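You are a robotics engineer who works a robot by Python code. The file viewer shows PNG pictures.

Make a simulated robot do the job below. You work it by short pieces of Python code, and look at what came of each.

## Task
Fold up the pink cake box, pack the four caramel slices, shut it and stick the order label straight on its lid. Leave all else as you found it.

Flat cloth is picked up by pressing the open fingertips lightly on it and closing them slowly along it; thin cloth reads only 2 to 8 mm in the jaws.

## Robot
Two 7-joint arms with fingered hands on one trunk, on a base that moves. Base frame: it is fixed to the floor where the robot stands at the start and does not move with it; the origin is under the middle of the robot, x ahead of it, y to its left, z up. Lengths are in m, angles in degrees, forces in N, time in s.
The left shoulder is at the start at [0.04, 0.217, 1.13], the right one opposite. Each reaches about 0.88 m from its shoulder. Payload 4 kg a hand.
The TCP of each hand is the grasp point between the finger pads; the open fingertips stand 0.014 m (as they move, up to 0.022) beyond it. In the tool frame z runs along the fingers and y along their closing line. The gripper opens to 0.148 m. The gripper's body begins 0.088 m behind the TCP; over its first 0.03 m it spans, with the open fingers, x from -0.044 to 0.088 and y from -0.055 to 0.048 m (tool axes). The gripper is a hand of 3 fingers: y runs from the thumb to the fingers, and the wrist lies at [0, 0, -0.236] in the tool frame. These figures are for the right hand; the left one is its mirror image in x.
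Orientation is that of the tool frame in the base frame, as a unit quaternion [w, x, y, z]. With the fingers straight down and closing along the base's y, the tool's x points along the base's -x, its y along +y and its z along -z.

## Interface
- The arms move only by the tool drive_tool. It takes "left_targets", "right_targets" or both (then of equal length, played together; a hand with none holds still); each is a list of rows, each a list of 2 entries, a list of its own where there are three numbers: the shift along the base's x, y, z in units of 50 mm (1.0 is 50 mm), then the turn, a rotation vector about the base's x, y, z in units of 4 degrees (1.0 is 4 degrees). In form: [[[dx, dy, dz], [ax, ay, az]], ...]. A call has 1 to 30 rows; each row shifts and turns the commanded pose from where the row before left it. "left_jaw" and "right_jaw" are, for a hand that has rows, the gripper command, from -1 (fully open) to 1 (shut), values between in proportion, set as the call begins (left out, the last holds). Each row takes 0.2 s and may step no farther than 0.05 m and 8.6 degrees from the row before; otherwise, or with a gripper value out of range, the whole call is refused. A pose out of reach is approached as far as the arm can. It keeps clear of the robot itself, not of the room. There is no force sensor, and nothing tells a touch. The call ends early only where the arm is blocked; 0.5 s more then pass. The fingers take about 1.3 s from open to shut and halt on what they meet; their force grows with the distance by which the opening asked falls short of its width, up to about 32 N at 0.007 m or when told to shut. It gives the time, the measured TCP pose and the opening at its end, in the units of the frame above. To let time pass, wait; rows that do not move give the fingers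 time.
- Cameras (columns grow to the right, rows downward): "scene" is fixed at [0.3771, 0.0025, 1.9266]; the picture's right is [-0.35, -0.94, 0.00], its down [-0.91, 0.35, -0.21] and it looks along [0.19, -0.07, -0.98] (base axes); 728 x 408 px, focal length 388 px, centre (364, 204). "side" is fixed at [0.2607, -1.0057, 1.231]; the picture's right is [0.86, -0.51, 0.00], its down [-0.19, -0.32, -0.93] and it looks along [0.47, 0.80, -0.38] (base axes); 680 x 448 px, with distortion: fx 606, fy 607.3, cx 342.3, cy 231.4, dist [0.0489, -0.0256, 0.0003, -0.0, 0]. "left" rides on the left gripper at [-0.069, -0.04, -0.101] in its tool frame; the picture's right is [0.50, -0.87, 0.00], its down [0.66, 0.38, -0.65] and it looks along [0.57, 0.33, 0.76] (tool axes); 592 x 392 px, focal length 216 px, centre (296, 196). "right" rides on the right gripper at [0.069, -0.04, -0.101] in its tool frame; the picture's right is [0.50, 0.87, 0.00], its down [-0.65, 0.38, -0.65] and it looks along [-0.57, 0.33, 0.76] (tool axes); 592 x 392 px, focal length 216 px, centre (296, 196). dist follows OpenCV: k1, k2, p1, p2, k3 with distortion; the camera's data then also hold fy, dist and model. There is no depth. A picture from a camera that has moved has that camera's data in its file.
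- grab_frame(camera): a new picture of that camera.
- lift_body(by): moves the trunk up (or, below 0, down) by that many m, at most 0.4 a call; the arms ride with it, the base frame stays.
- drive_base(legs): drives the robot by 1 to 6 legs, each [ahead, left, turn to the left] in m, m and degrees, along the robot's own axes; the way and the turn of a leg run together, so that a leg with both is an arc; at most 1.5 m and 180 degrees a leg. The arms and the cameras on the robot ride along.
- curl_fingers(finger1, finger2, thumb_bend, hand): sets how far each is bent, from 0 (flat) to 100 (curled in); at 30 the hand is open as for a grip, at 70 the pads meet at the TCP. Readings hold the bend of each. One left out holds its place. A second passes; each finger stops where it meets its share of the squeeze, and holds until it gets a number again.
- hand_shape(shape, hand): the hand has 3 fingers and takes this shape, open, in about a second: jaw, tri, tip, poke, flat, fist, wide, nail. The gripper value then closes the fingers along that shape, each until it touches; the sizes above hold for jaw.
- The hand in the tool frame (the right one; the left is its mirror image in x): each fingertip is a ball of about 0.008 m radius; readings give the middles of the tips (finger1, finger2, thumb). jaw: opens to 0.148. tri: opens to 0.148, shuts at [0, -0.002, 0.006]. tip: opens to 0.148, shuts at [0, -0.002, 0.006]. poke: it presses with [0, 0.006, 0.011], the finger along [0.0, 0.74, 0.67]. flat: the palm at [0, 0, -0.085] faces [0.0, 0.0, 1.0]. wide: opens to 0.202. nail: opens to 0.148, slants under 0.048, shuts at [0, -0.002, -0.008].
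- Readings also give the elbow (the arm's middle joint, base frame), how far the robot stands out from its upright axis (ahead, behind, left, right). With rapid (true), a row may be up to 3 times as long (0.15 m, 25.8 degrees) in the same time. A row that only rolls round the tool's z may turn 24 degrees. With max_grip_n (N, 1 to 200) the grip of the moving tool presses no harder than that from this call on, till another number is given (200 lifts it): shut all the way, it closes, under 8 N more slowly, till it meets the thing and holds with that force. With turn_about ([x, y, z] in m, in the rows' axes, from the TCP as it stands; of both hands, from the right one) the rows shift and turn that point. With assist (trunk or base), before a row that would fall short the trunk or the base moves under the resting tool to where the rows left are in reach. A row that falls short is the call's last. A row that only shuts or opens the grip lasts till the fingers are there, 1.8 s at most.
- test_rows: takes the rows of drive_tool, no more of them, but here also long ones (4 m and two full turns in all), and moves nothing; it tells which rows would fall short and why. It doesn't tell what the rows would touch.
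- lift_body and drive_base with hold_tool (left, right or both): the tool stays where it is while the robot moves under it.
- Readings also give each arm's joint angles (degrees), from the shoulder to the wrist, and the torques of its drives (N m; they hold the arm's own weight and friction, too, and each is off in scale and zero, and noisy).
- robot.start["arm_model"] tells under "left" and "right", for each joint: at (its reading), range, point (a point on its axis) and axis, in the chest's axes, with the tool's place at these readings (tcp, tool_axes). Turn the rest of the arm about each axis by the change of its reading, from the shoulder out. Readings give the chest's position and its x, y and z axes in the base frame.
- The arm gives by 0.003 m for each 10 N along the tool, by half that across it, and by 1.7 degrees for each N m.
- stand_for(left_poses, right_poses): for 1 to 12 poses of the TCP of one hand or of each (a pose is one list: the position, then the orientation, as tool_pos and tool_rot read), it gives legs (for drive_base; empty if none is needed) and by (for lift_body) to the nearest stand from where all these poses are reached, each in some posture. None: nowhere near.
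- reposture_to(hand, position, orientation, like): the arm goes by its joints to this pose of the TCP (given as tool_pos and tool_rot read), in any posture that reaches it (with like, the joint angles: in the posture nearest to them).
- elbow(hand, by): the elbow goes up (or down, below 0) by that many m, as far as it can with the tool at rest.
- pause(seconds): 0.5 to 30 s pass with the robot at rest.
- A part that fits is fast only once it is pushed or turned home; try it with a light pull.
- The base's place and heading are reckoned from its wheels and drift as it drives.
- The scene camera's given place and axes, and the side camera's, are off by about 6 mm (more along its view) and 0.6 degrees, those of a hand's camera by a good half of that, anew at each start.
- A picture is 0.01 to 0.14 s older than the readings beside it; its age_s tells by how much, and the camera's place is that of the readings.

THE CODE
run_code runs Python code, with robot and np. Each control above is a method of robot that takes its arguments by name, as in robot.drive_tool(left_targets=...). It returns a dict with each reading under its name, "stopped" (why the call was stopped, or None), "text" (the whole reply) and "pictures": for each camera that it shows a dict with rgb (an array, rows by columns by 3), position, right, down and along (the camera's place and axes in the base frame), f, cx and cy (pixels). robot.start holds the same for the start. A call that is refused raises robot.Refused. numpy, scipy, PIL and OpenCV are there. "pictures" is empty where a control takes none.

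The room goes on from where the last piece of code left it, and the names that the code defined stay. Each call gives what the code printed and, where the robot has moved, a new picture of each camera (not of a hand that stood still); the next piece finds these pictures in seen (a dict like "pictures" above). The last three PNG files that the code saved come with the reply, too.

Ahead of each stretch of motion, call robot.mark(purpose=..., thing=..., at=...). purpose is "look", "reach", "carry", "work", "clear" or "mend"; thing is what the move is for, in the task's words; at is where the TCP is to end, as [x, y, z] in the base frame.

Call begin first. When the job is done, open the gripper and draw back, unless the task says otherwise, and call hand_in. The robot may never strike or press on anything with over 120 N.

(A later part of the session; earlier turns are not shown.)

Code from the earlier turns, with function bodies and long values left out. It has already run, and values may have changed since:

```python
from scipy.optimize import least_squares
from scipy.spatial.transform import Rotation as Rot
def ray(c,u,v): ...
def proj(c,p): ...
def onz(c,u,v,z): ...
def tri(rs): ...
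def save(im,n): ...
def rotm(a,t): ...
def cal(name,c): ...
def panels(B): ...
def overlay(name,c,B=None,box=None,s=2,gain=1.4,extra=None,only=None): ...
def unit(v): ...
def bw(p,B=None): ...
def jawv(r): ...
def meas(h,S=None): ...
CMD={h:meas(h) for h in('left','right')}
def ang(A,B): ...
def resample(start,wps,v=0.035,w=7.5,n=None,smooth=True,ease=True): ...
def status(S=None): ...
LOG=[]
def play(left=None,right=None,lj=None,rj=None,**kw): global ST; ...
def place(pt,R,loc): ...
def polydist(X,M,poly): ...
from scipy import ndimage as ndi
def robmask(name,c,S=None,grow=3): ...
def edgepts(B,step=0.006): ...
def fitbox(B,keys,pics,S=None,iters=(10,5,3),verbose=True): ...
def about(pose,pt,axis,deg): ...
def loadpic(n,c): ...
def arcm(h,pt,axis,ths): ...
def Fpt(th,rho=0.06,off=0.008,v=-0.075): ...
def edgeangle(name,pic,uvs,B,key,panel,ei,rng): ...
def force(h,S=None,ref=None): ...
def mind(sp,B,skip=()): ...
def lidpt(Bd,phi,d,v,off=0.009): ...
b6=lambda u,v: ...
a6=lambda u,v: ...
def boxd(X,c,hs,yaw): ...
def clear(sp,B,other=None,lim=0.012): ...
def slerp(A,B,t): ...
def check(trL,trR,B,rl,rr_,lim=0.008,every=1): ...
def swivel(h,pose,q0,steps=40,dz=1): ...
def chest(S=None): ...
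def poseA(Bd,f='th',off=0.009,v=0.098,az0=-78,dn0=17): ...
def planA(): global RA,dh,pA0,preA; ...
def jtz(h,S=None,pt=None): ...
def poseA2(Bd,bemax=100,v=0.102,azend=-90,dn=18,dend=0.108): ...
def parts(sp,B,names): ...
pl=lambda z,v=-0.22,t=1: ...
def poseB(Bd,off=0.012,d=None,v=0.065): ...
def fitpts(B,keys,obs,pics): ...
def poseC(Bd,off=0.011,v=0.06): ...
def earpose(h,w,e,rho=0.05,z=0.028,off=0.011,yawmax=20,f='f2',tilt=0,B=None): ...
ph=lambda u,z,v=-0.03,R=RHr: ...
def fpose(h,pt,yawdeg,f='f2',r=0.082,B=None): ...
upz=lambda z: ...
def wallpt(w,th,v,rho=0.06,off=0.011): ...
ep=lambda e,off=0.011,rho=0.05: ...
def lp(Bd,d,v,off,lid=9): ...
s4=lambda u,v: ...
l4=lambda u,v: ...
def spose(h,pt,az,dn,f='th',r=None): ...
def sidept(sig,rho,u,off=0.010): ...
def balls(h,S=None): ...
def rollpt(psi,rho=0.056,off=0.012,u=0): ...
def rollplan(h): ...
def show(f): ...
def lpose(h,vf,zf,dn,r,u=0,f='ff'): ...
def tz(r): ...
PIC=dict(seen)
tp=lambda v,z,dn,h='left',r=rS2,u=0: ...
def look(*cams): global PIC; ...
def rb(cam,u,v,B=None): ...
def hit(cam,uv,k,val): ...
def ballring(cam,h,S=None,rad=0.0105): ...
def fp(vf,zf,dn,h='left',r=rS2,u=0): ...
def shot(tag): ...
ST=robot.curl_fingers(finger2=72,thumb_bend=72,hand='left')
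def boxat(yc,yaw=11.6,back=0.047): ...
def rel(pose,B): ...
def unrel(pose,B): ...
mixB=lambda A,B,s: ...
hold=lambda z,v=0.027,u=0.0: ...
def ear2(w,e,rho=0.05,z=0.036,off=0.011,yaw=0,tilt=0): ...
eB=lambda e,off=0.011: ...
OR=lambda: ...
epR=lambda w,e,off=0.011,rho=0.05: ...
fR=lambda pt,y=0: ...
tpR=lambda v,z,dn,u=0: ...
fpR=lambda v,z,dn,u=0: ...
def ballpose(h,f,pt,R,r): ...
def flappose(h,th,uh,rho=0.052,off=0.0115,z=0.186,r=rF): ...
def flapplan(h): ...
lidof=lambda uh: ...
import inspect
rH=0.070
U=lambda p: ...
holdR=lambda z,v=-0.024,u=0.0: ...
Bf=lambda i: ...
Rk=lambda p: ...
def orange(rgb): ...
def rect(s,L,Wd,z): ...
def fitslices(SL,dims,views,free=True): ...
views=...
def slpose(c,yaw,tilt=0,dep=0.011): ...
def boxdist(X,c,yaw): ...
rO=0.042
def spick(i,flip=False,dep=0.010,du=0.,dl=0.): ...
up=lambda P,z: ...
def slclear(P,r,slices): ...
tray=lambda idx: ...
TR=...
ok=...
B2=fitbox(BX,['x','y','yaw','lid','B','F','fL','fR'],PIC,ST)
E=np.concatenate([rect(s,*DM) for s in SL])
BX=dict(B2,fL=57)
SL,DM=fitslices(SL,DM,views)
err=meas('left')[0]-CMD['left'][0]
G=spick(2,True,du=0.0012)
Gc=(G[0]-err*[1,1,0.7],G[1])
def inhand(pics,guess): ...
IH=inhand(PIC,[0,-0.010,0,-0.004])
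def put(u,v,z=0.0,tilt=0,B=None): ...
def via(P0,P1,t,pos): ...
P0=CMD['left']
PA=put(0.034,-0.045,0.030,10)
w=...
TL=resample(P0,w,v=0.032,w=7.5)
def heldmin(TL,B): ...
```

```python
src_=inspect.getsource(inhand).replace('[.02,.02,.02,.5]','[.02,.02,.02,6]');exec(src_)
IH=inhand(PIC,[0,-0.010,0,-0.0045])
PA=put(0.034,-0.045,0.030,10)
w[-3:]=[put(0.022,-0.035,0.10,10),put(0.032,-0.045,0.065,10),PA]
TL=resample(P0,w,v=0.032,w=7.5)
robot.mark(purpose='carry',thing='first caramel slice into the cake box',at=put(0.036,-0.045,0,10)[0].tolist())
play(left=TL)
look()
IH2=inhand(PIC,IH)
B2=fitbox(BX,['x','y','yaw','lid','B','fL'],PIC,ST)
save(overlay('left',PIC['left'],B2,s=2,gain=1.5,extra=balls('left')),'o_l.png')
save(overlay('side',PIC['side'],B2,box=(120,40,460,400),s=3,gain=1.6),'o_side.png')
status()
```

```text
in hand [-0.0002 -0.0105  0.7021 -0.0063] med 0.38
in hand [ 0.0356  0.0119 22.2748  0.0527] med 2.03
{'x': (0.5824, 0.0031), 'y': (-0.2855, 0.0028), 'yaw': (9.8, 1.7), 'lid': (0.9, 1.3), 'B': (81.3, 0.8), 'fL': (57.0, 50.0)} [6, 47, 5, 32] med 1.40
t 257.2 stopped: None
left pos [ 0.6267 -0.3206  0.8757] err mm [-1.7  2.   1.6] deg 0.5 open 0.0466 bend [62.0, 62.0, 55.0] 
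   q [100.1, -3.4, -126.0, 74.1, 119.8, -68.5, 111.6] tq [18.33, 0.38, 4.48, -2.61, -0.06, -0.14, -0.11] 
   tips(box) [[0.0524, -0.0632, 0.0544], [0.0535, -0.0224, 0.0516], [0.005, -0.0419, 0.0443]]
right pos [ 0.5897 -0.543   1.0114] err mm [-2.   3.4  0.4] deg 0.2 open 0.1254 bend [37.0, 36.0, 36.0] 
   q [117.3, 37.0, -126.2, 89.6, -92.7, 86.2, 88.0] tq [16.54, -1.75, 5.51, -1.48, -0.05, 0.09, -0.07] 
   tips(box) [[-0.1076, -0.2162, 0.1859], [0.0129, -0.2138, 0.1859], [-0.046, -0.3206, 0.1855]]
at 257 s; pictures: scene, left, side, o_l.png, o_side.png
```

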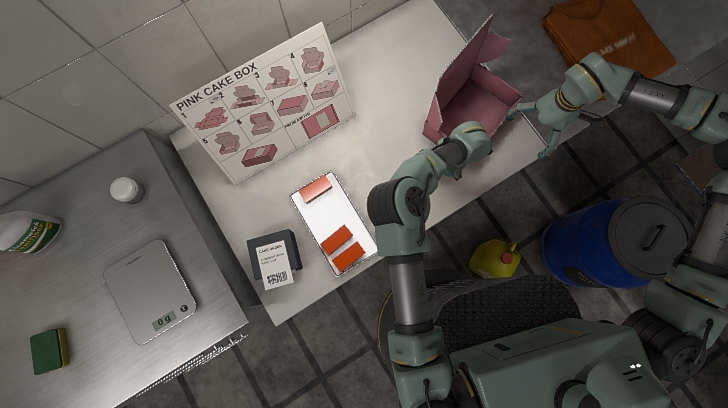

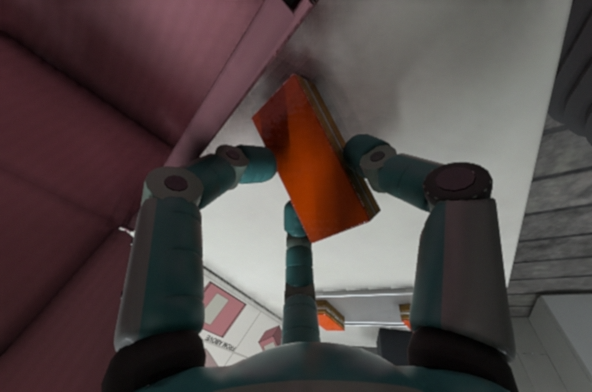

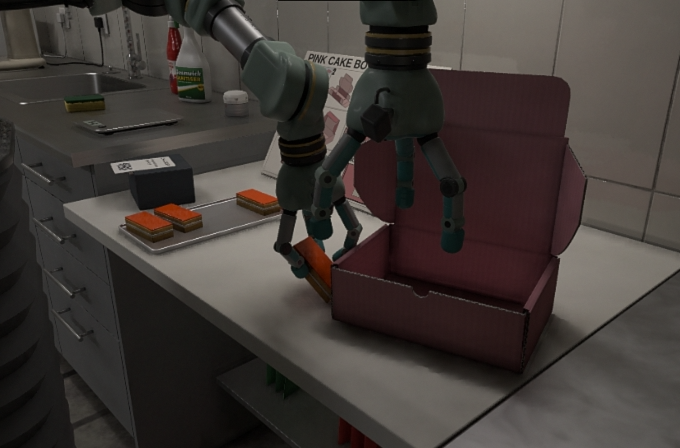

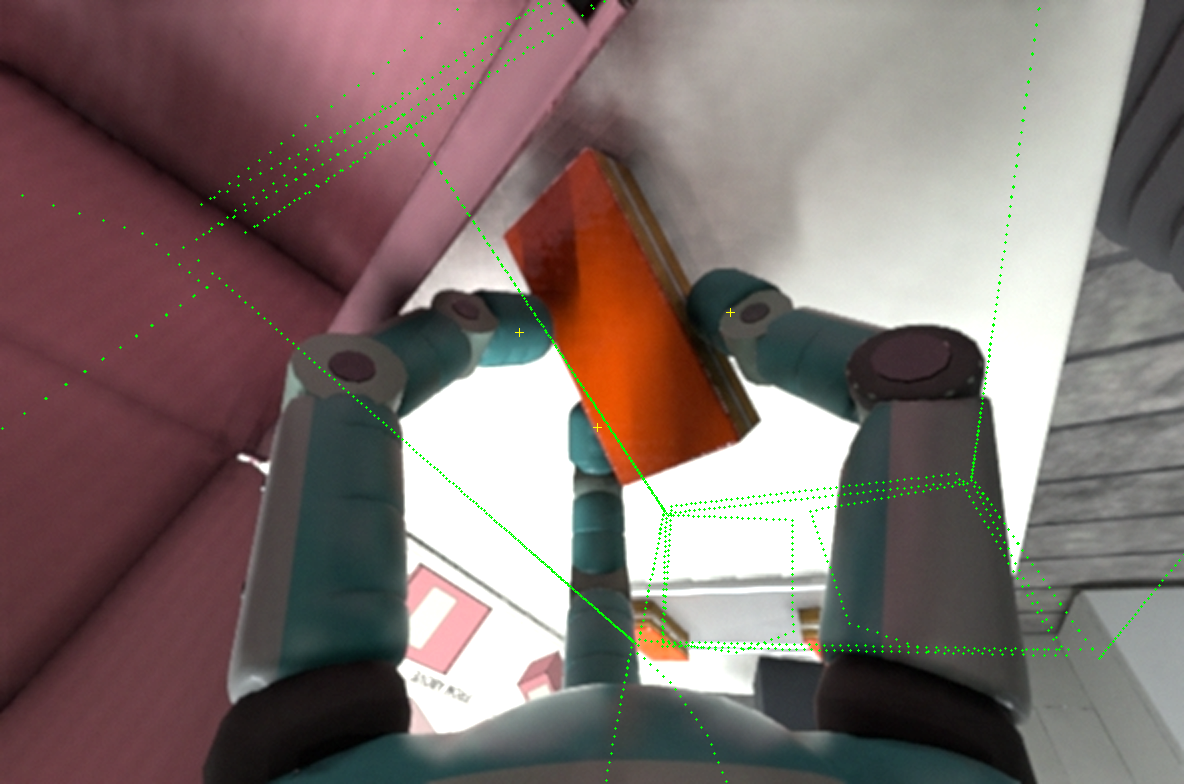

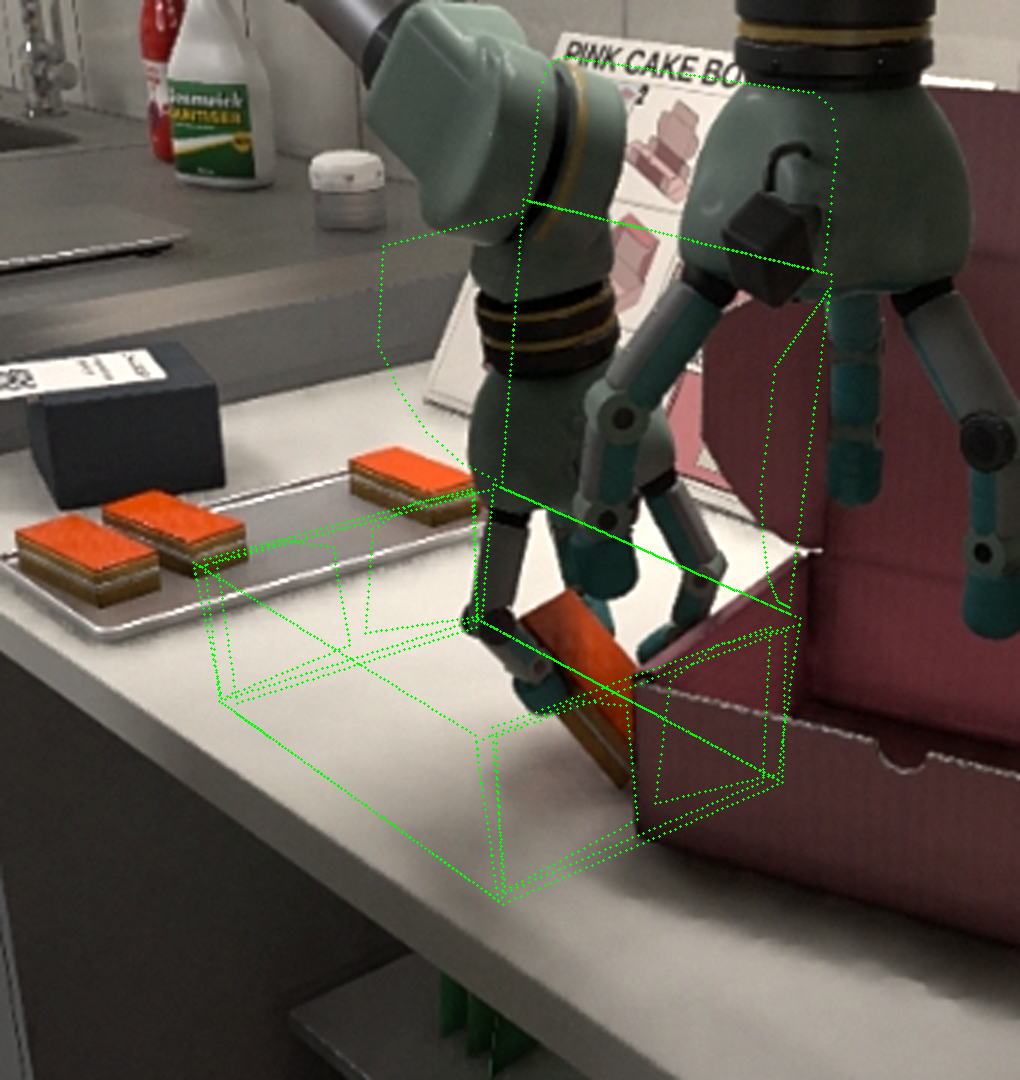

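```python
look()
cs=cal('scene',PIC['scene']);cd=cal('side',PIC['side'])
a=onz(cd,332,318,0.82);b=onz(cd,522,371,0.82);print(a,b,np.linalg.norm(a-b))
yaw=np.degrees(np.arctan2(*(a-b)[[1,0]]))-90;m=(a+b)/2+0.079*np.array([np.cos(np.radians(yaw)),np.sin(np.radians(yaw)),0]);print(m,yaw)
B2=fitbox(dict(BX,x=m[0],y=m[1],yaw=yaw),['x','y','yaw'],PIC,ST,iters=(20,10))
B2=fitbox(B2,['x','y','yaw','lid','B','F','fL','fR'],PIC,ST)
save(overlay('side',PIC['side'],B2,box=(240,40,620,400),s=3,gain=1.6),'o_side.png')
save(overlay('scene',PIC['scene'],B2,box=(380,0,600,200),s=5,gain=1.2),'o_scene.png')
save(overlay('right',PIC['right'],B2,s=2,gain=1.4),'o_r.png')
print(ST['left_bend'],ST['left_fingertips'])
```

```text
[ 0.6    -0.3996  0.82  ] [ 0.7279 -0.6107  0.82  ] 0.2468717416408495
[ 0.7315 -0.4642  0.82  ] 31.199141455381294
{'x': (0.7327, 0.0001), 'y': (-0.4635, 0.0001), 'yaw': (30.2, 0.1)} [224, 271, 133, 163] med 1.12
{'x': (0.7328, 0.0002), 'y': (-0.4642, 0.0002), 'yaw': (30.0, 0.1), 'lid': (2.4, 0.7), 'B': (86.8, 0.5), 'F': (84.7, 0.6), 'fL': (61.0, 1.1), 'fR': (59.9, 0.4)} [218, 219, 92, 156] med 0.72
[62.0, 62.0, 55.0] [[-0.021, 0.0123, 0.0035], [0.0199, 0.0133, 0.0063], [0.0008, -0.0359, 0.0055]]
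at 257 s; pictures: o_side.png, o_scene.png, o_r.png
```

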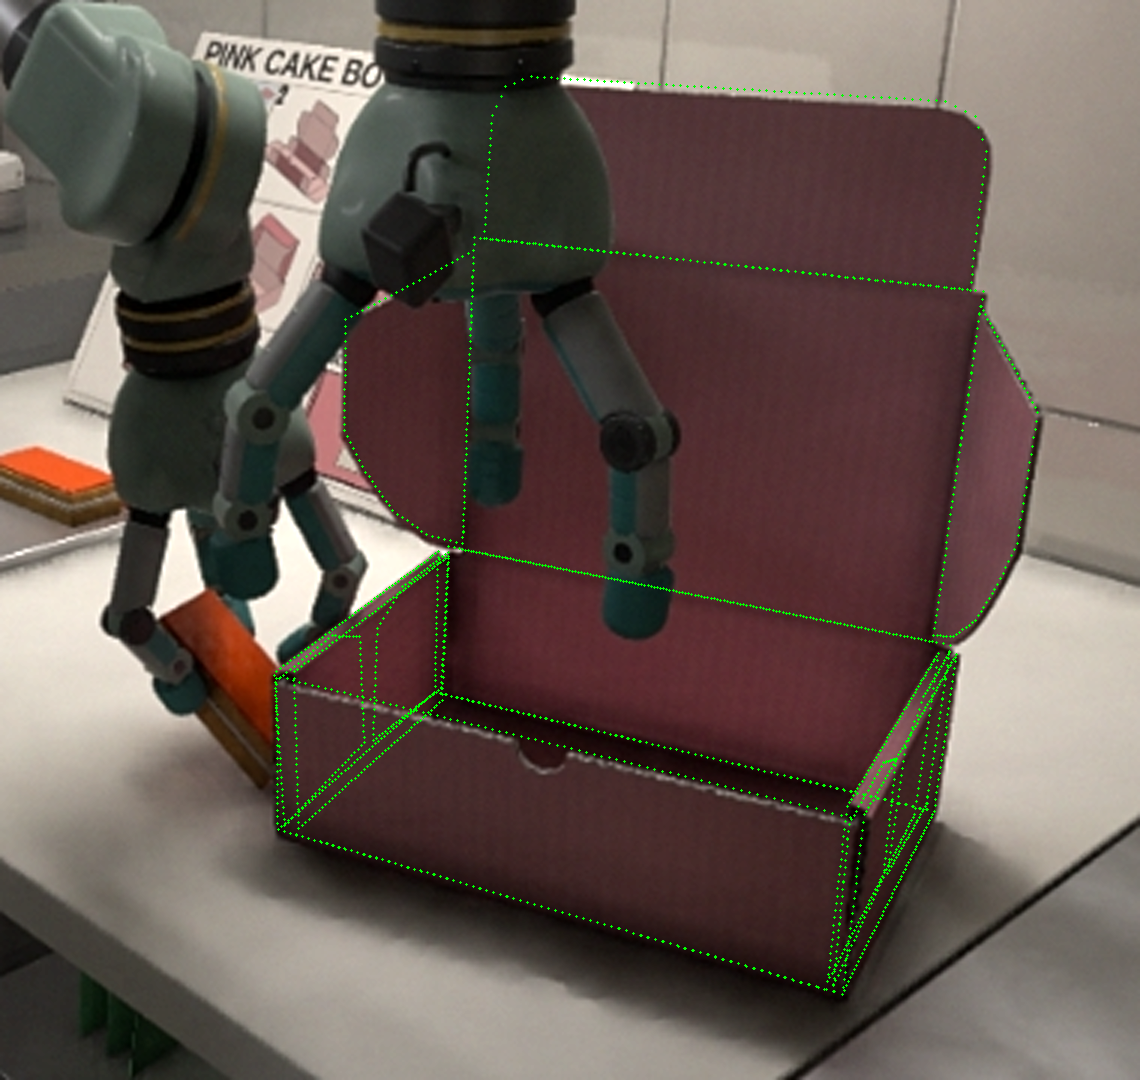

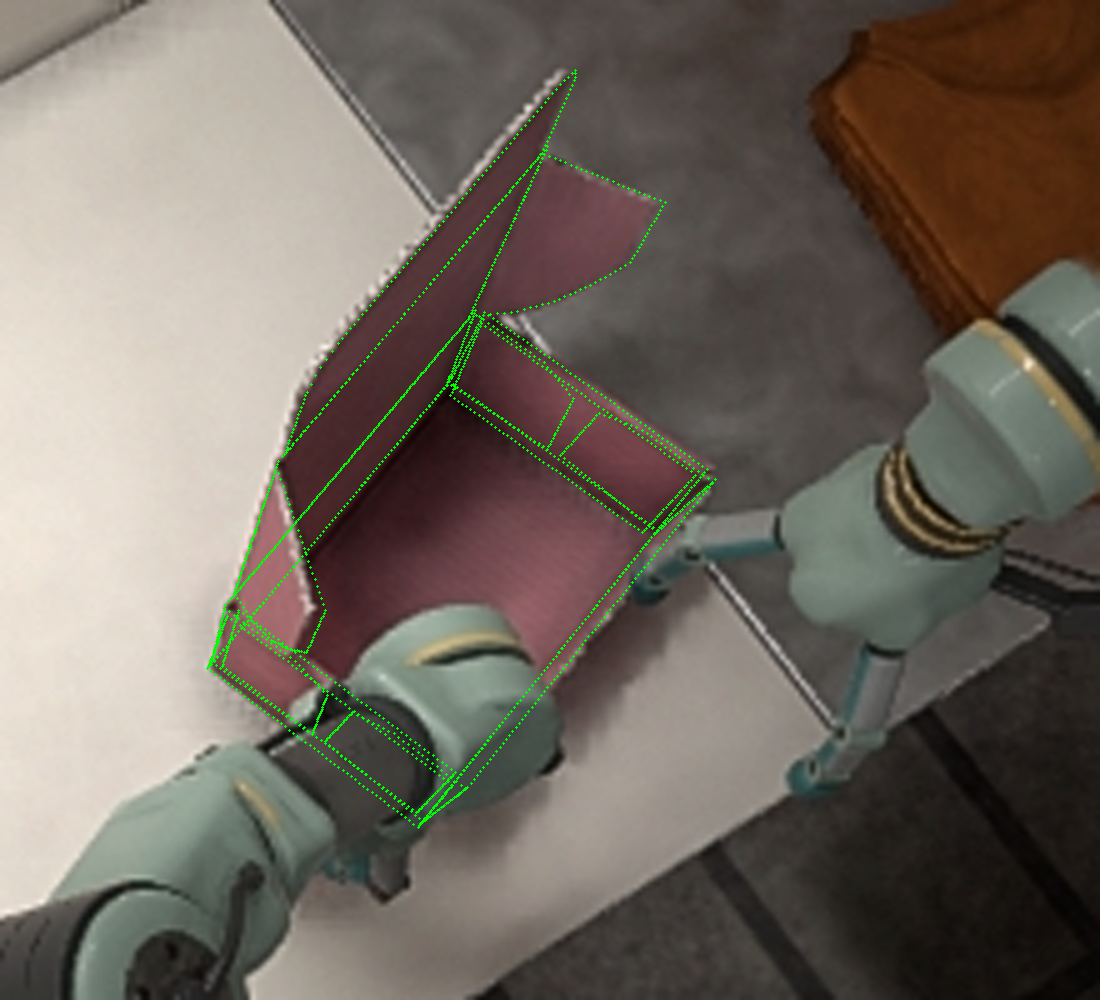

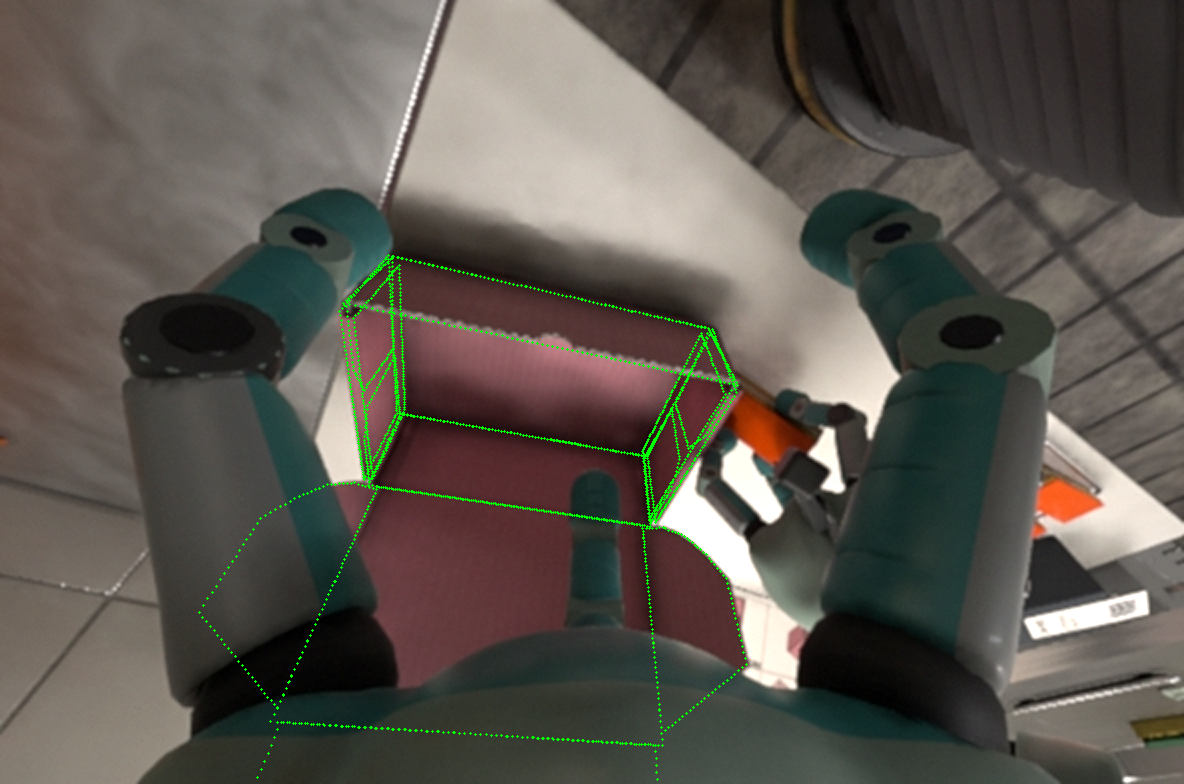

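```python
BX=dict(B2)
def cub(x,h=0.0255):
    R=Rot.from_rotvec(x[3:6]).as_matrix()
    return np.array([[a*0.044,b*0.0194,c*h/2] for c in(-1,1) for a,b in((-1,-1),(1,-1),(1,1),(-1,1))])@R.T+x[:3]   # tool frame: c=-1 top
p,R=meas('left');cl=cal('left',PIC['left']);cr=cal('right',PIC['right']);cd=cal('side',PIC['side'])
obs=[(cl,0,(587/2,148/2)),(cl,3,(505/2,234/2)),(cl,2,(623/2,486/2)),(cl,1,(739/2,441/2)),(cl,5,(760/2,420/2)),(cd,2,(240+210/3,40+590/3)),(cd,1,(240+160/3,40+617/3)),(cd,4,(240+263/3,40+788/3))]
def f(x):
    X=cub(x,x[6])@R.T+p;return np.r_[np.concatenate([proj(c,X[i])[0]-uv for c,i,uv in obs]),(x[6]-0.0255)*500]
s=least_squares(f,[0,-0.01,0.01,0,0.6,0,0.0255],x_scale=[.001]*3+[.02]*3+[.001]);xs=s.x;print(xs[:3].round(4),np.degrees(xs[3:6]).round(1),xs[6],s.fun.round(1))
X=cub(xs,xs[6])@R.T+p;print(X.round(4));print('tool',cub(xs,xs[6]).round(4))
Rs=Rot.from_rotvec(xs[3:6]).as_matrix();bt=(balls('left')-p)@R;print('balls in slice frame',((bt-xs[:3])@Rs).round(4))
save(overlay('left',PIC['left'],None,box=(200,40,440,280),s=4,gain=1.3,extra=X),'a.png')
save(overlay('side',PIC['side'],None,box=(255,190,385,320),s=7,gain=2.2,extra=X),'b.png')
save(overlay('right',PIC['right'],None,box=(340,170,450,280),s=8,gain=1.6,extra=X),'c.png')
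```

```text
[-0.003  -0.01    0.0186] [14.1 39.8 -9.4] 0.023819456461037385 [ 0.7  0.1 -0.9  0.6  0.3 -0.9  0.   0.3  0.2 -0.5  0.7 -0.4  1.1 -0.4 -0.6 -0.2 -0.8]
[[ 0.6225 -0.3714  0.8377]
 [ 0.5917 -0.31    0.8927]
 [ 0.6262 -0.2923  0.8924]
 [ 0.657  -0.3538  0.8374]
 [ 0.6155 -0.3582  0.8191]
 [ 0.5848 -0.2968  0.8741]
 [ 0.6193 -0.2792  0.8738]
 [ 0.6501 -0.3406  0.8188]]
tool [[-0.0481 -0.0223  0.035 ]
 [ 0.0185 -0.0282 -0.0221]
 [ 0.0275  0.009  -0.0155]
 [-0.0392  0.0148  0.0416]
 [-0.0335 -0.029   0.0527]
 [ 0.0331 -0.0348 -0.0045]
 [ 0.042   0.0024  0.0021]
 [-0.0246  0.0082  0.0593]]
balls in slice frame [[-0.008   0.0157 -0.0296]
 [ 0.0249  0.0279  0.0003]
 [ 0.0127 -0.0288  0.0015]]
at 257 s; pictures: a.png, b.png, c.png
```

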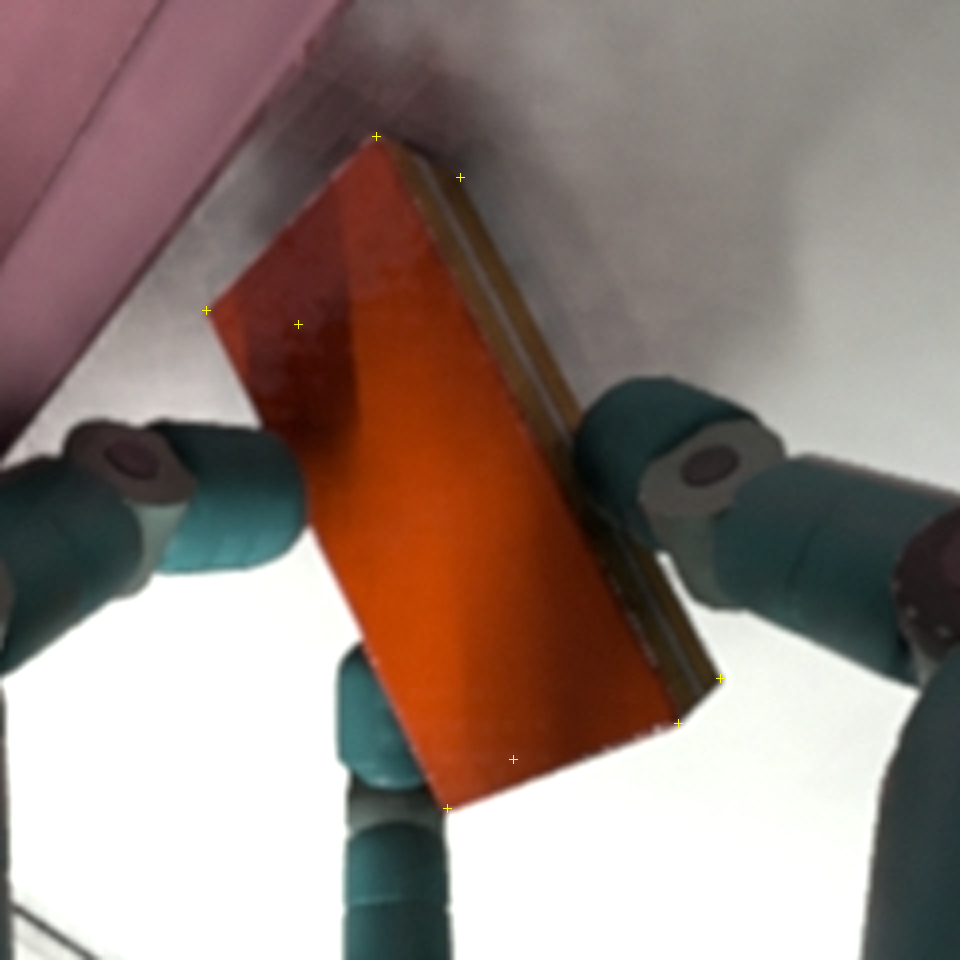

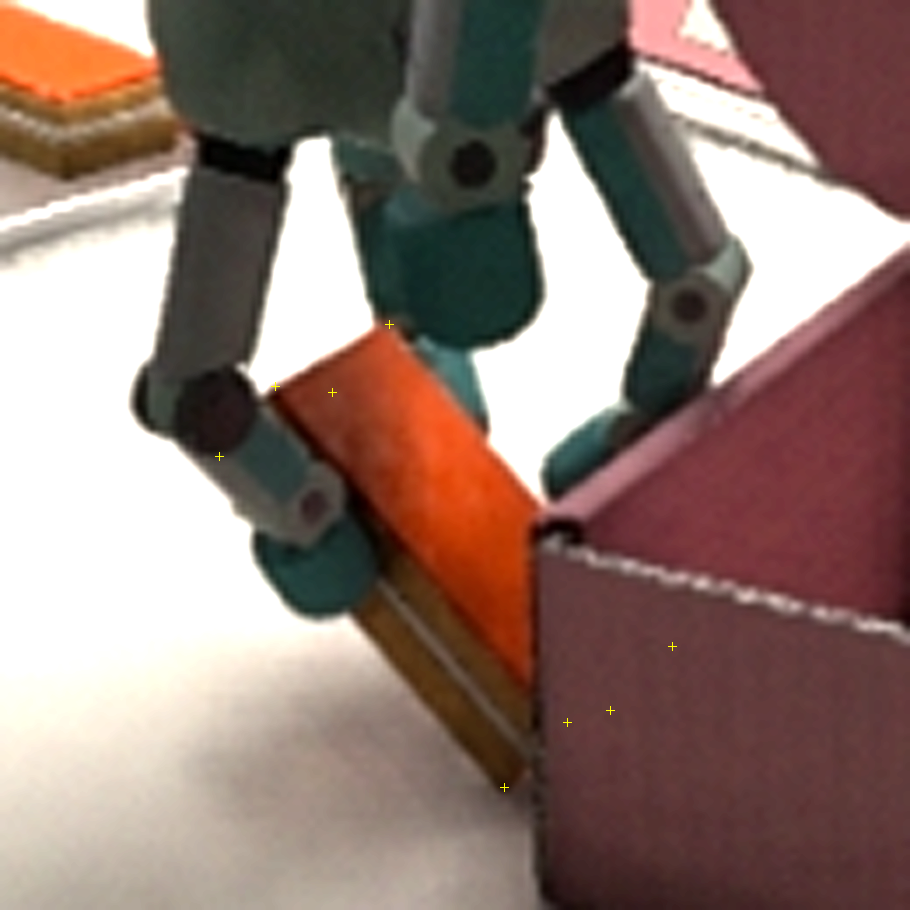

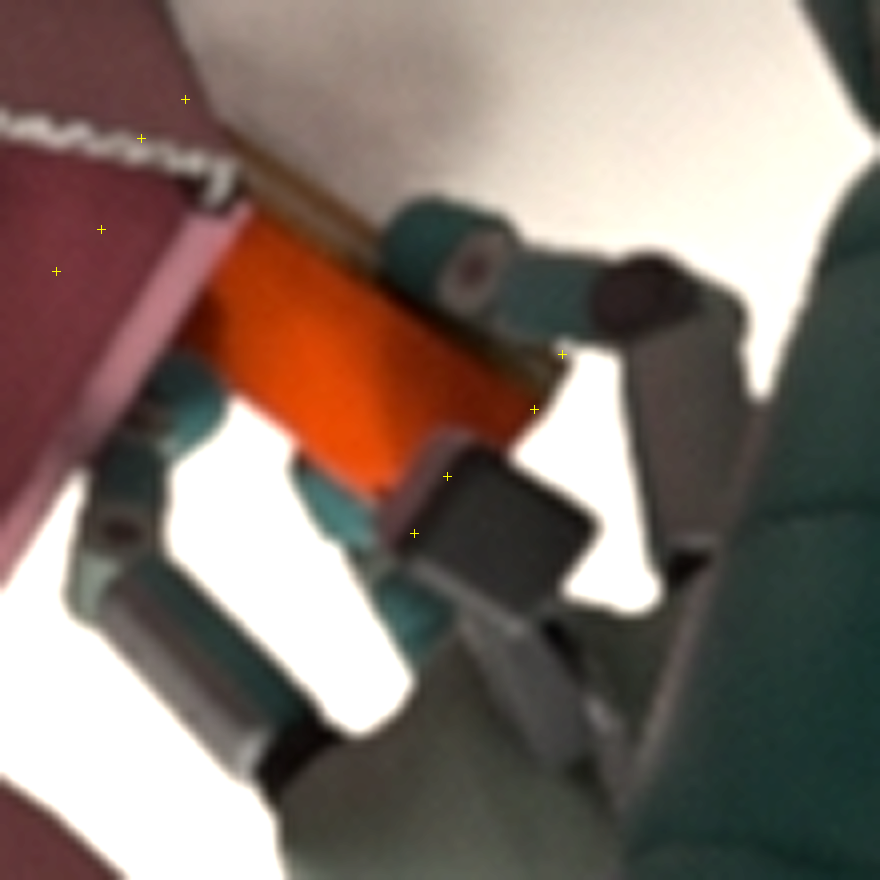

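```python
e0,e1=X[4].copy(),X[7].copy();e0[2]=e1[2]=0.8185;ax=unit(e1-e0)
slope=np.degrees(np.arcsin(unit(X[5]-X[4])[2]));print(slope)
P0=CMD['left'];err=meas('left')[0]-P0[0]
pin=balls('left')[1:].mean(0)-err
sg=1 if (rotm(ax,np.radians(slope))@(X[5]-X[4]))[2]<0.01 else -1
def lay(t):
    q=e0-err+rotm(ax,sg*np.radians(slope*t))@(pin-e0+err)
    P=about(P0,pin,ax,sg*27*t);return (P[0]+q-pin,P[1])
TL=[lay(t) for t in(0.08,0.24,0.42,0.6,0.76,0.89,0.97,1.0)]
print(sg,(TL[-1][0]+TL[-1][1]@(((balls('left')-meas('left')[0])@meas('left')[1]).T).T.T.T) if False else '')
bt=(balls('left')-meas('left')[0])@meas('left')[1];print((bt@TL[-1][1].T+TL[-1][0]+err).round(4))
check(TL,None,BX,[0.024,0.024,0.036],rH,lim=0.004)
robot.mark(purpose='mend',thing='first caramel slice (lay it flat to grip anew)',at=TL[-1][0].tolist())
play(left=TL)
look()
save(overlay('side',PIC['side'],None,box=(225,190,385,320),s=6,gain=2.0),'b.png')
status()
```

```text
38.669710227233125
-1 
[[ 0.6334 -0.3147  0.8542]
 [ 0.6267 -0.2751  0.8316]
 [ 0.5816 -0.3114  0.8281]]
0 L {'oL': 'f11 1'} R {}
5 L {'table': 'th2 3'} R {}
6 L {'table': 'th2 -0'} R {}
7 L {'table': 'th2 -2'} R {}
N 8 ik 0.0002 0.0002 [  94.   14. -126.   99.   64.  -44.  142.] [ 116.   36. -126.   88.  -92.   86.   87.]
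t 259.2 stopped: None
left pos [ 0.6142 -0.2972  0.8441] err mm [-2.1  1.8  1.7] deg 0.5 open 0.0464 bend [62.0, 61.0, 55.0] 
   q [91.4, 16.9, -121.2, 100.7, 64.3, -48.5, 140.8] tq [16.66, 1.16, 5.14, 0.78, -0.19, -0.28, -0.08] 
   tips(box) [[-0.0128, 0.1822, 0.0336], [-0.0004, 0.217, 0.0127], [-0.0524, 0.2061, 0.0103]]
right pos [ 0.5897 -0.5431  1.0112] err mm [-2.   3.3  0.2] deg 0.2 open 0.1254 bend [37.0, 36.0, 36.0] 
   q [117.2, 37.1, -126.2, 89.5, -92.7, 86.2, 87.9] tq [17.13, -2.29, 5.98, -1.92, -0.11, 0.11, -0.05] 
   tips(box) [[-0.2112, 0.0532, 0.1857], [-0.0951, 0.0208, 0.1857], [-0.1822, -0.0646, 0.1853]]
at 259 s; pictures: scene, left, side, b.png
```

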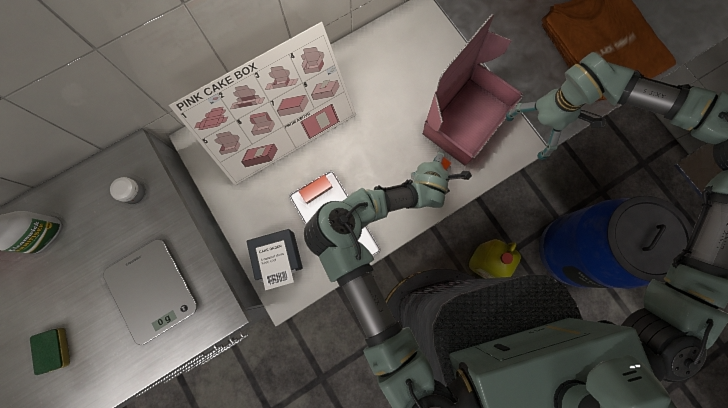

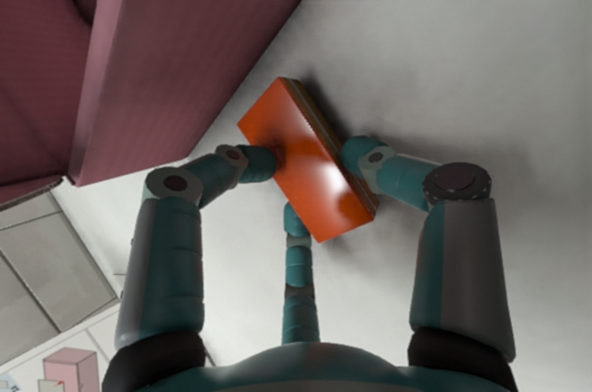

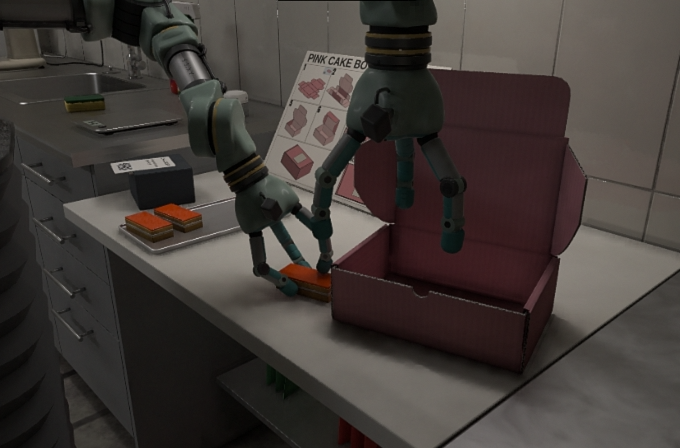

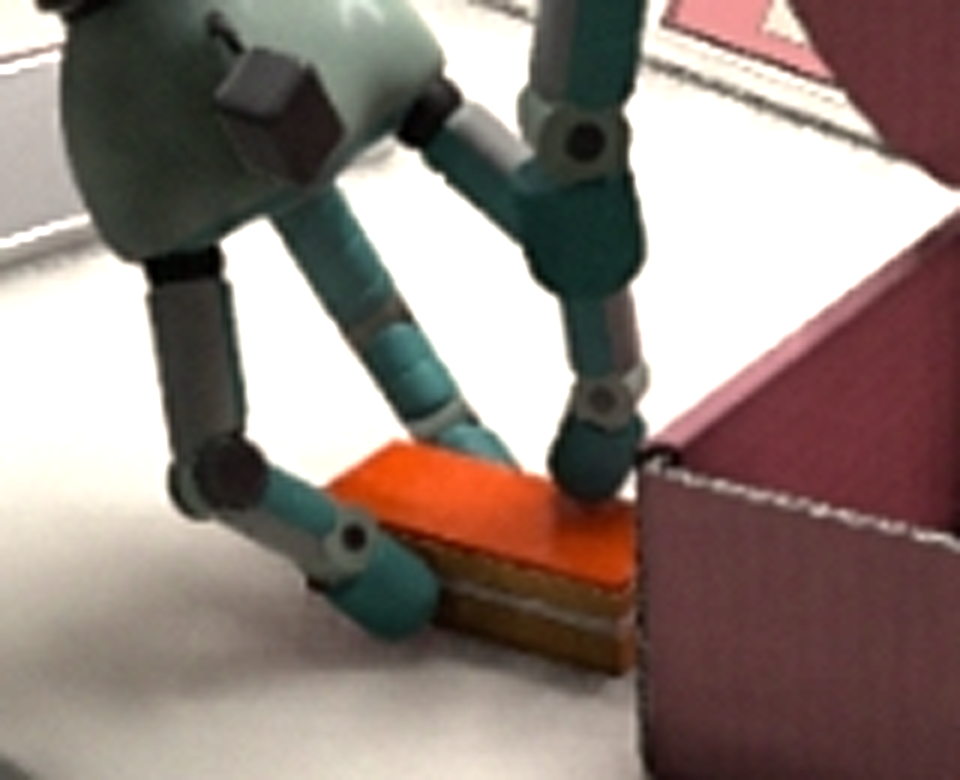

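```python
cl=cal('left',PIC['left']);cd=cal('side',PIC['side']);cr=cal('right',PIC['right'])
a=tri([ray(cl,319.5,243),ray(cd,225+393/6,190+441/6)]);b=tri([ray(cl,280,77),ray(cd,225+620/6,190+585/6)]);print(a,b)
c4=np.array([onz(cl,u,v,0.842) for u,v in((280,77),(237,125),(319.5,243),(366,222))]);print(c4.round(4));m=c4.mean(0);d=c4[2]+c4[3]-c4[0]-c4[1]
S3,D3=fitslices([[m[0],m[1],np.degrees(np.arctan2(d[1],d[0]))-90]],[0.088,0.0388,0.842],[('left',PIC['left']),('side',PIC['side']),('right',PIC['right'])])
save(overlay('left',PIC['left'],None,box=(200,40,440,280),s=4,gain=1.3,extra=rect(S3[0],*D3)),'a.png')
print(ST['text'][:1500])
for L in LOG[-4:]: print(L['clock'],L['left_bend'],L['left_fingertips'],L['left_opening'])
```

```text
(array([ 0.6085, -0.2609,  0.8412]), [np.float64(0.0010899678458340075), np.float64(0.0010899678458338577)]) (array([ 0.6187, -0.357 ,  0.8411]), [np.float64(0.00024844080301424906), np.float64(0.0002484408030144982)])
[[ 0.6185 -0.3569  0.842 ]
 [ 0.6529 -0.3382  0.842 ]
 [ 0.6092 -0.2617  0.842 ]
 [ 0.5804 -0.2789  0.842 ]]
[[ 0.6145 -0.3095 28.6175]] [0.0872 0.0374 0.8424] [25, 17, 23] 0.35
clock: 259.2
left_tool_pos: [0.6142, -0.2972, 0.8441]
left_tool_rot: [0.264, 0.578, 0.772, -0.036]
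left_opening: 0.0464
left_shape: jaw
left_bend: [62.0, 61.0, 55.0]
left_fingertips: [[-0.021, 0.0123, 0.0035], [0.0213, 0.013, 0.0059], [-0.0008, -0.0353, 0.0063]]
left_joint angles: [91.4, 16.9, -121.2, 100.7, 64.3, -48.5, 140.8]
left_joint torques: [16.66, 1.16, 5.14, 0.78, -0.19, -0.28, -0.08]
left_elbow: [0.4931, 0.0269, 1.194]
right_tool_pos: [0.5897, -0.5431, 1.0112]
right_tool_rot: [-0.001, -0.124, 0.992, -0.001]
right_opening: 0.1254
right_shape: jaw
right_bend: [37.0, 36.0, 36.0]
right_fingertips: [[0.0595, 0.0352, 0.0056], [-0.061, 0.0355, 0.0053], [-0.0003, -0.0703, 0.006]]
right_joint angles: [117.2, 37.1, -126.2, 89.5, -92.7, 86.2, 87.9]
right_joint torques: [17.13, -2.29, 5.98, -1.92, -0.11, 0.11, -0.05]
right_elbow: [0.3509, -0.6803, 1.3219]
left joints allow a turn about the tool's z of: [340.0, -40.0]
trunk travel left (down, up): [-0.37, 0.136]
robot x, y, heading: [0.0737, -0.2385, -5.1]
stands out: [0.605, 0.276, 0.367, 0.5]
chest position: [0.0752, -0.2386, 1.1977]
chest axes: [[0.9962, -0.0873, -0.0047], [0.0873, 0.9962, 0.0009], [0.0046, -0.0013, 1.0]]
251.5 [52.0, 52.0, 52.0] [[-0.0367, 0.0213, 0.0059], [0.0359, 0.0211, 0.0057], [-0.0006, -0.0413, 0.0064]] 0.0672
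252.7 [55.0, 57.0, 54.0] [[-0.0307, 0.0181, 0.0058], [0.0271, 0.0157, 0.0062], [-0.0005, -0.0386, 0.0061]] 0.0539
257.2 [62.0, 62.0, 55.0] [[-0.021, 0.0123, 0.0035], [0.0199, 0.0133, 0.0063], [0.0008, -0.0359, 0.0055]] 0.0466
259.2 [62.0, 61.0, 55.0] [[-0.021, 0.0123, 0.0035], [0.0213, 0.013, 0.0059], [-0.0008, -0.0353, 0.0063]] 0.0464
at 259 s; pictures: a.png
```

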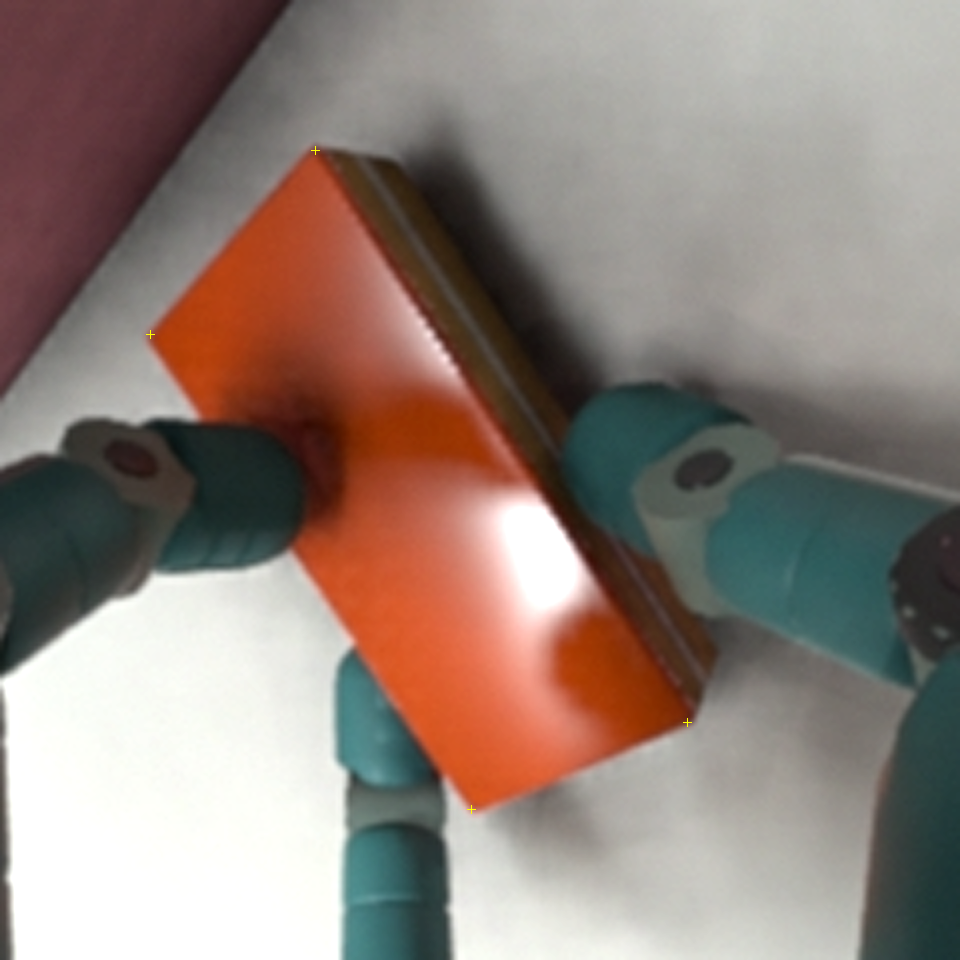

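```python
rO=0.045
G=slpose(np.array([S3[0][0],S3[0][1],0.8169]),S3[0][2],0,0.012)
err=np.array([-0.0022,0.0019,0.0008]);Gc=(G[0]-err,G[1]);P0=CMD['left']
TL=[up(P0,0.004)]+resample(up(P0,0.004),[via(P0,Gc,0.35,P0[0]+[0.001,-0.002,0.018]),up(Gc,0.022),up(Gc,0.008),Gc],v=0.02,w=7.5)
check(TL,None,BX,rO,rH,lim=0.006)
robot.mark(purpose='mend',thing='first caramel slice (grip anew)',at=G[0].tolist())
play(left=TL,lj=jawv(rO))
print('at',(meas('left')[0]-G[0]).round(4),ST['left_bend'])
look('left','side');S3,D3=fitslices(S3,D3,[('left',PIC['left']),('side',PIC['side'])])
print(slclear(meas('left'),rO,[([S3[0][0],S3[0][1],0.817],S3[0][2])]),((np.r_[S3[0][:2],0.84]-meas('left')[0])@meas('left')[1]).round(4))
save(overlay('left',PIC['left'],None,box=(200,40,440,300),s=4,gain=1.3,extra=rect(S3[0],*D3)),'a.png')
```

```text
0 L {'table': 'f22 0'} R {}
5 L {'oL': 'f10 1'} R {}
6 L {'eBL': 'f10 2', 'oL': 'f10 -2'} R {}
7 L {'eBL': 'f10 2', 'oL': 'f10 -2', 'table': 'f12 1'} R {}
N 8 ik 0.0003 0.0002 [  92.   -3. -125.   62.  130.  -72.  112.] [ 116.   36. -126.   88.  -92.   86.   87.]
at [ 0.0005 -0.0008 -0.0008] [50.0, 50.0, 50.0]
[[ 0.6123 -0.3071 29.0595]] [0.0853 0.0378 0.8419] [24, 4] 0.29
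['f12 3.9'] [ 0.0041 -0.0108 -0.0034]
at 262 s; pictures: scene, left, side, a.png
```

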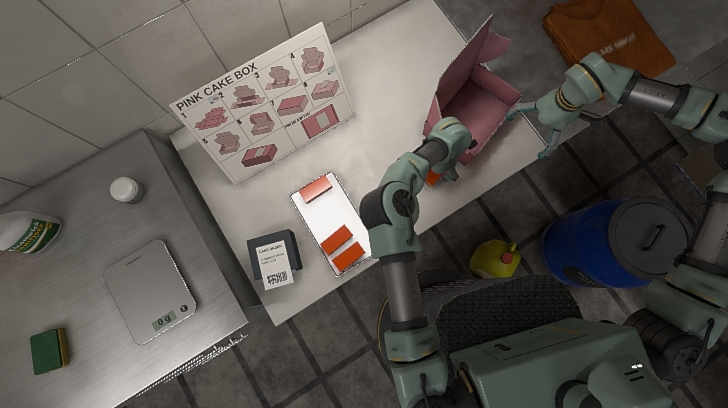

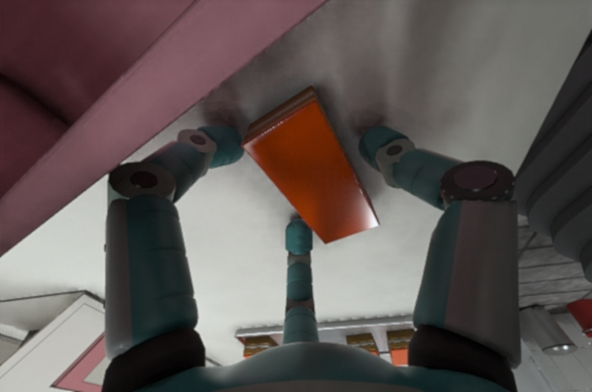

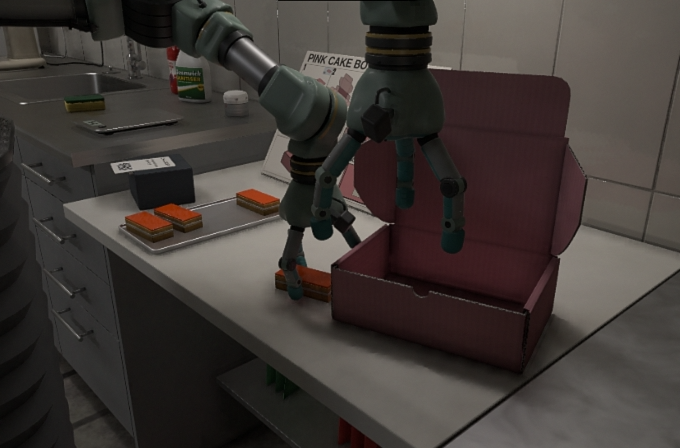

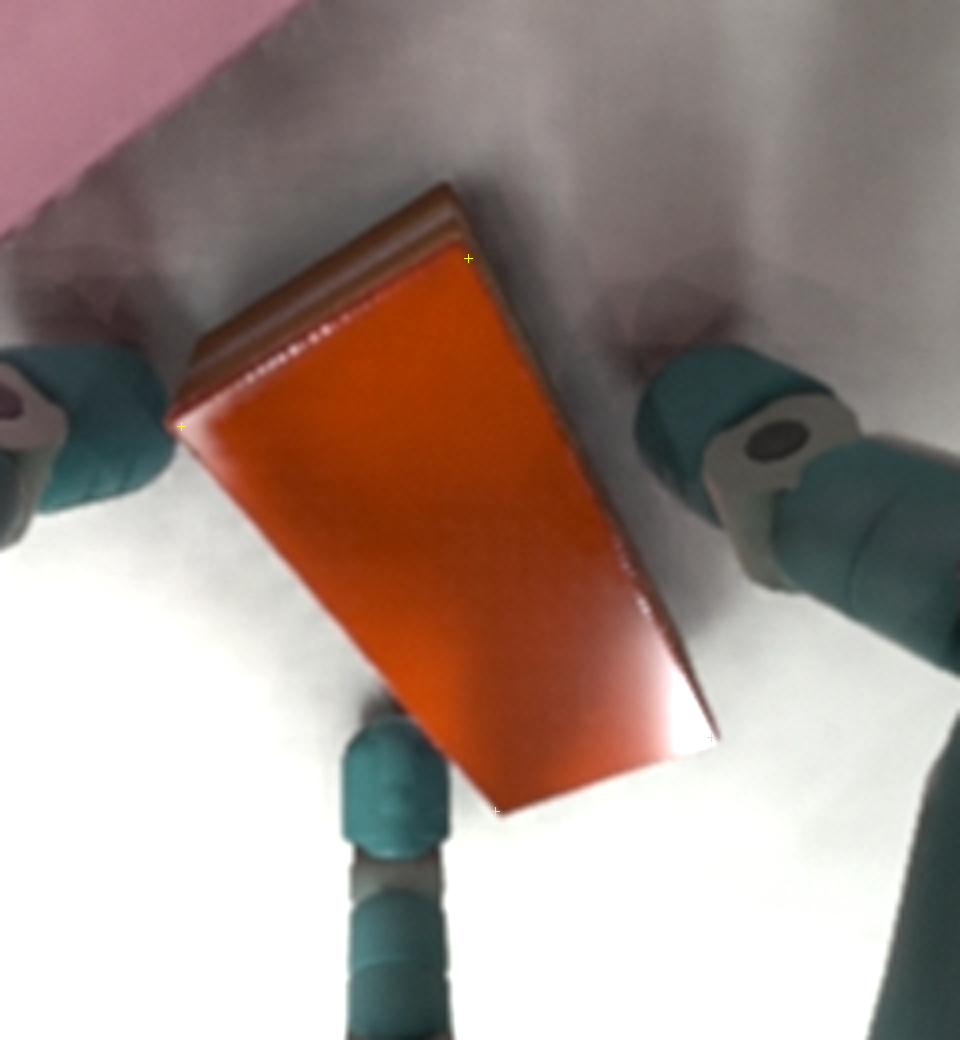

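```python
Gc=(CMD['left'][0]+CMD['left'][1][:,0]*0.003+[0,0,0.0005],CMD['left'][1])
play(left=[Gc,Gc,Gc],lj=1,max_grip_n=14)
look('left');A=PIC['left'];print(ST['clock'],ST['left_bend'],ST['left_fingertips'])
play(left=[up(Gc,0.005),up(Gc,0.011),up(Gc,0.015)])
look('left');Bq=PIC['left'];print(ST['clock'],ST['left_bend'],ST['left_fingertips'])
ST=robot.pause(seconds=2)
look('left','side');print(ST['clock'],ST['left_bend'],ST['left_fingertips'])
save(np.hstack([overlay('left',c,None,box=(200,60,420,280),s=2,gain=1.3) for c in(A,Bq,PIC['left'])]),'a.png')
save(overlay('side',PIC['side'],None,box=(225,190,385,320),s=6,gain=2.0),'b.png')
```

```text
262.9 [57.0, 56.0, 54.0] [[-0.028, 0.0171, 0.0069], [0.0293, 0.0165, 0.0064], [-0.0003, -0.0382, 0.0057]]
264.2 [63.0, 55.0, 51.0] [[-0.0168, 0.0116, 0.009], [0.0311, 0.0181, 0.0058], [0.0001, -0.0436, 0.006]]
266.2 [73.0, 67.0, 50.0] [[0.0032, 0.0069, 0.0019], [0.0157, 0.0079, 0.0018], [-0.0003, -0.0456, 0.0063]]
at 266 s; pictures: scene, left, side, a.png, b.png
```

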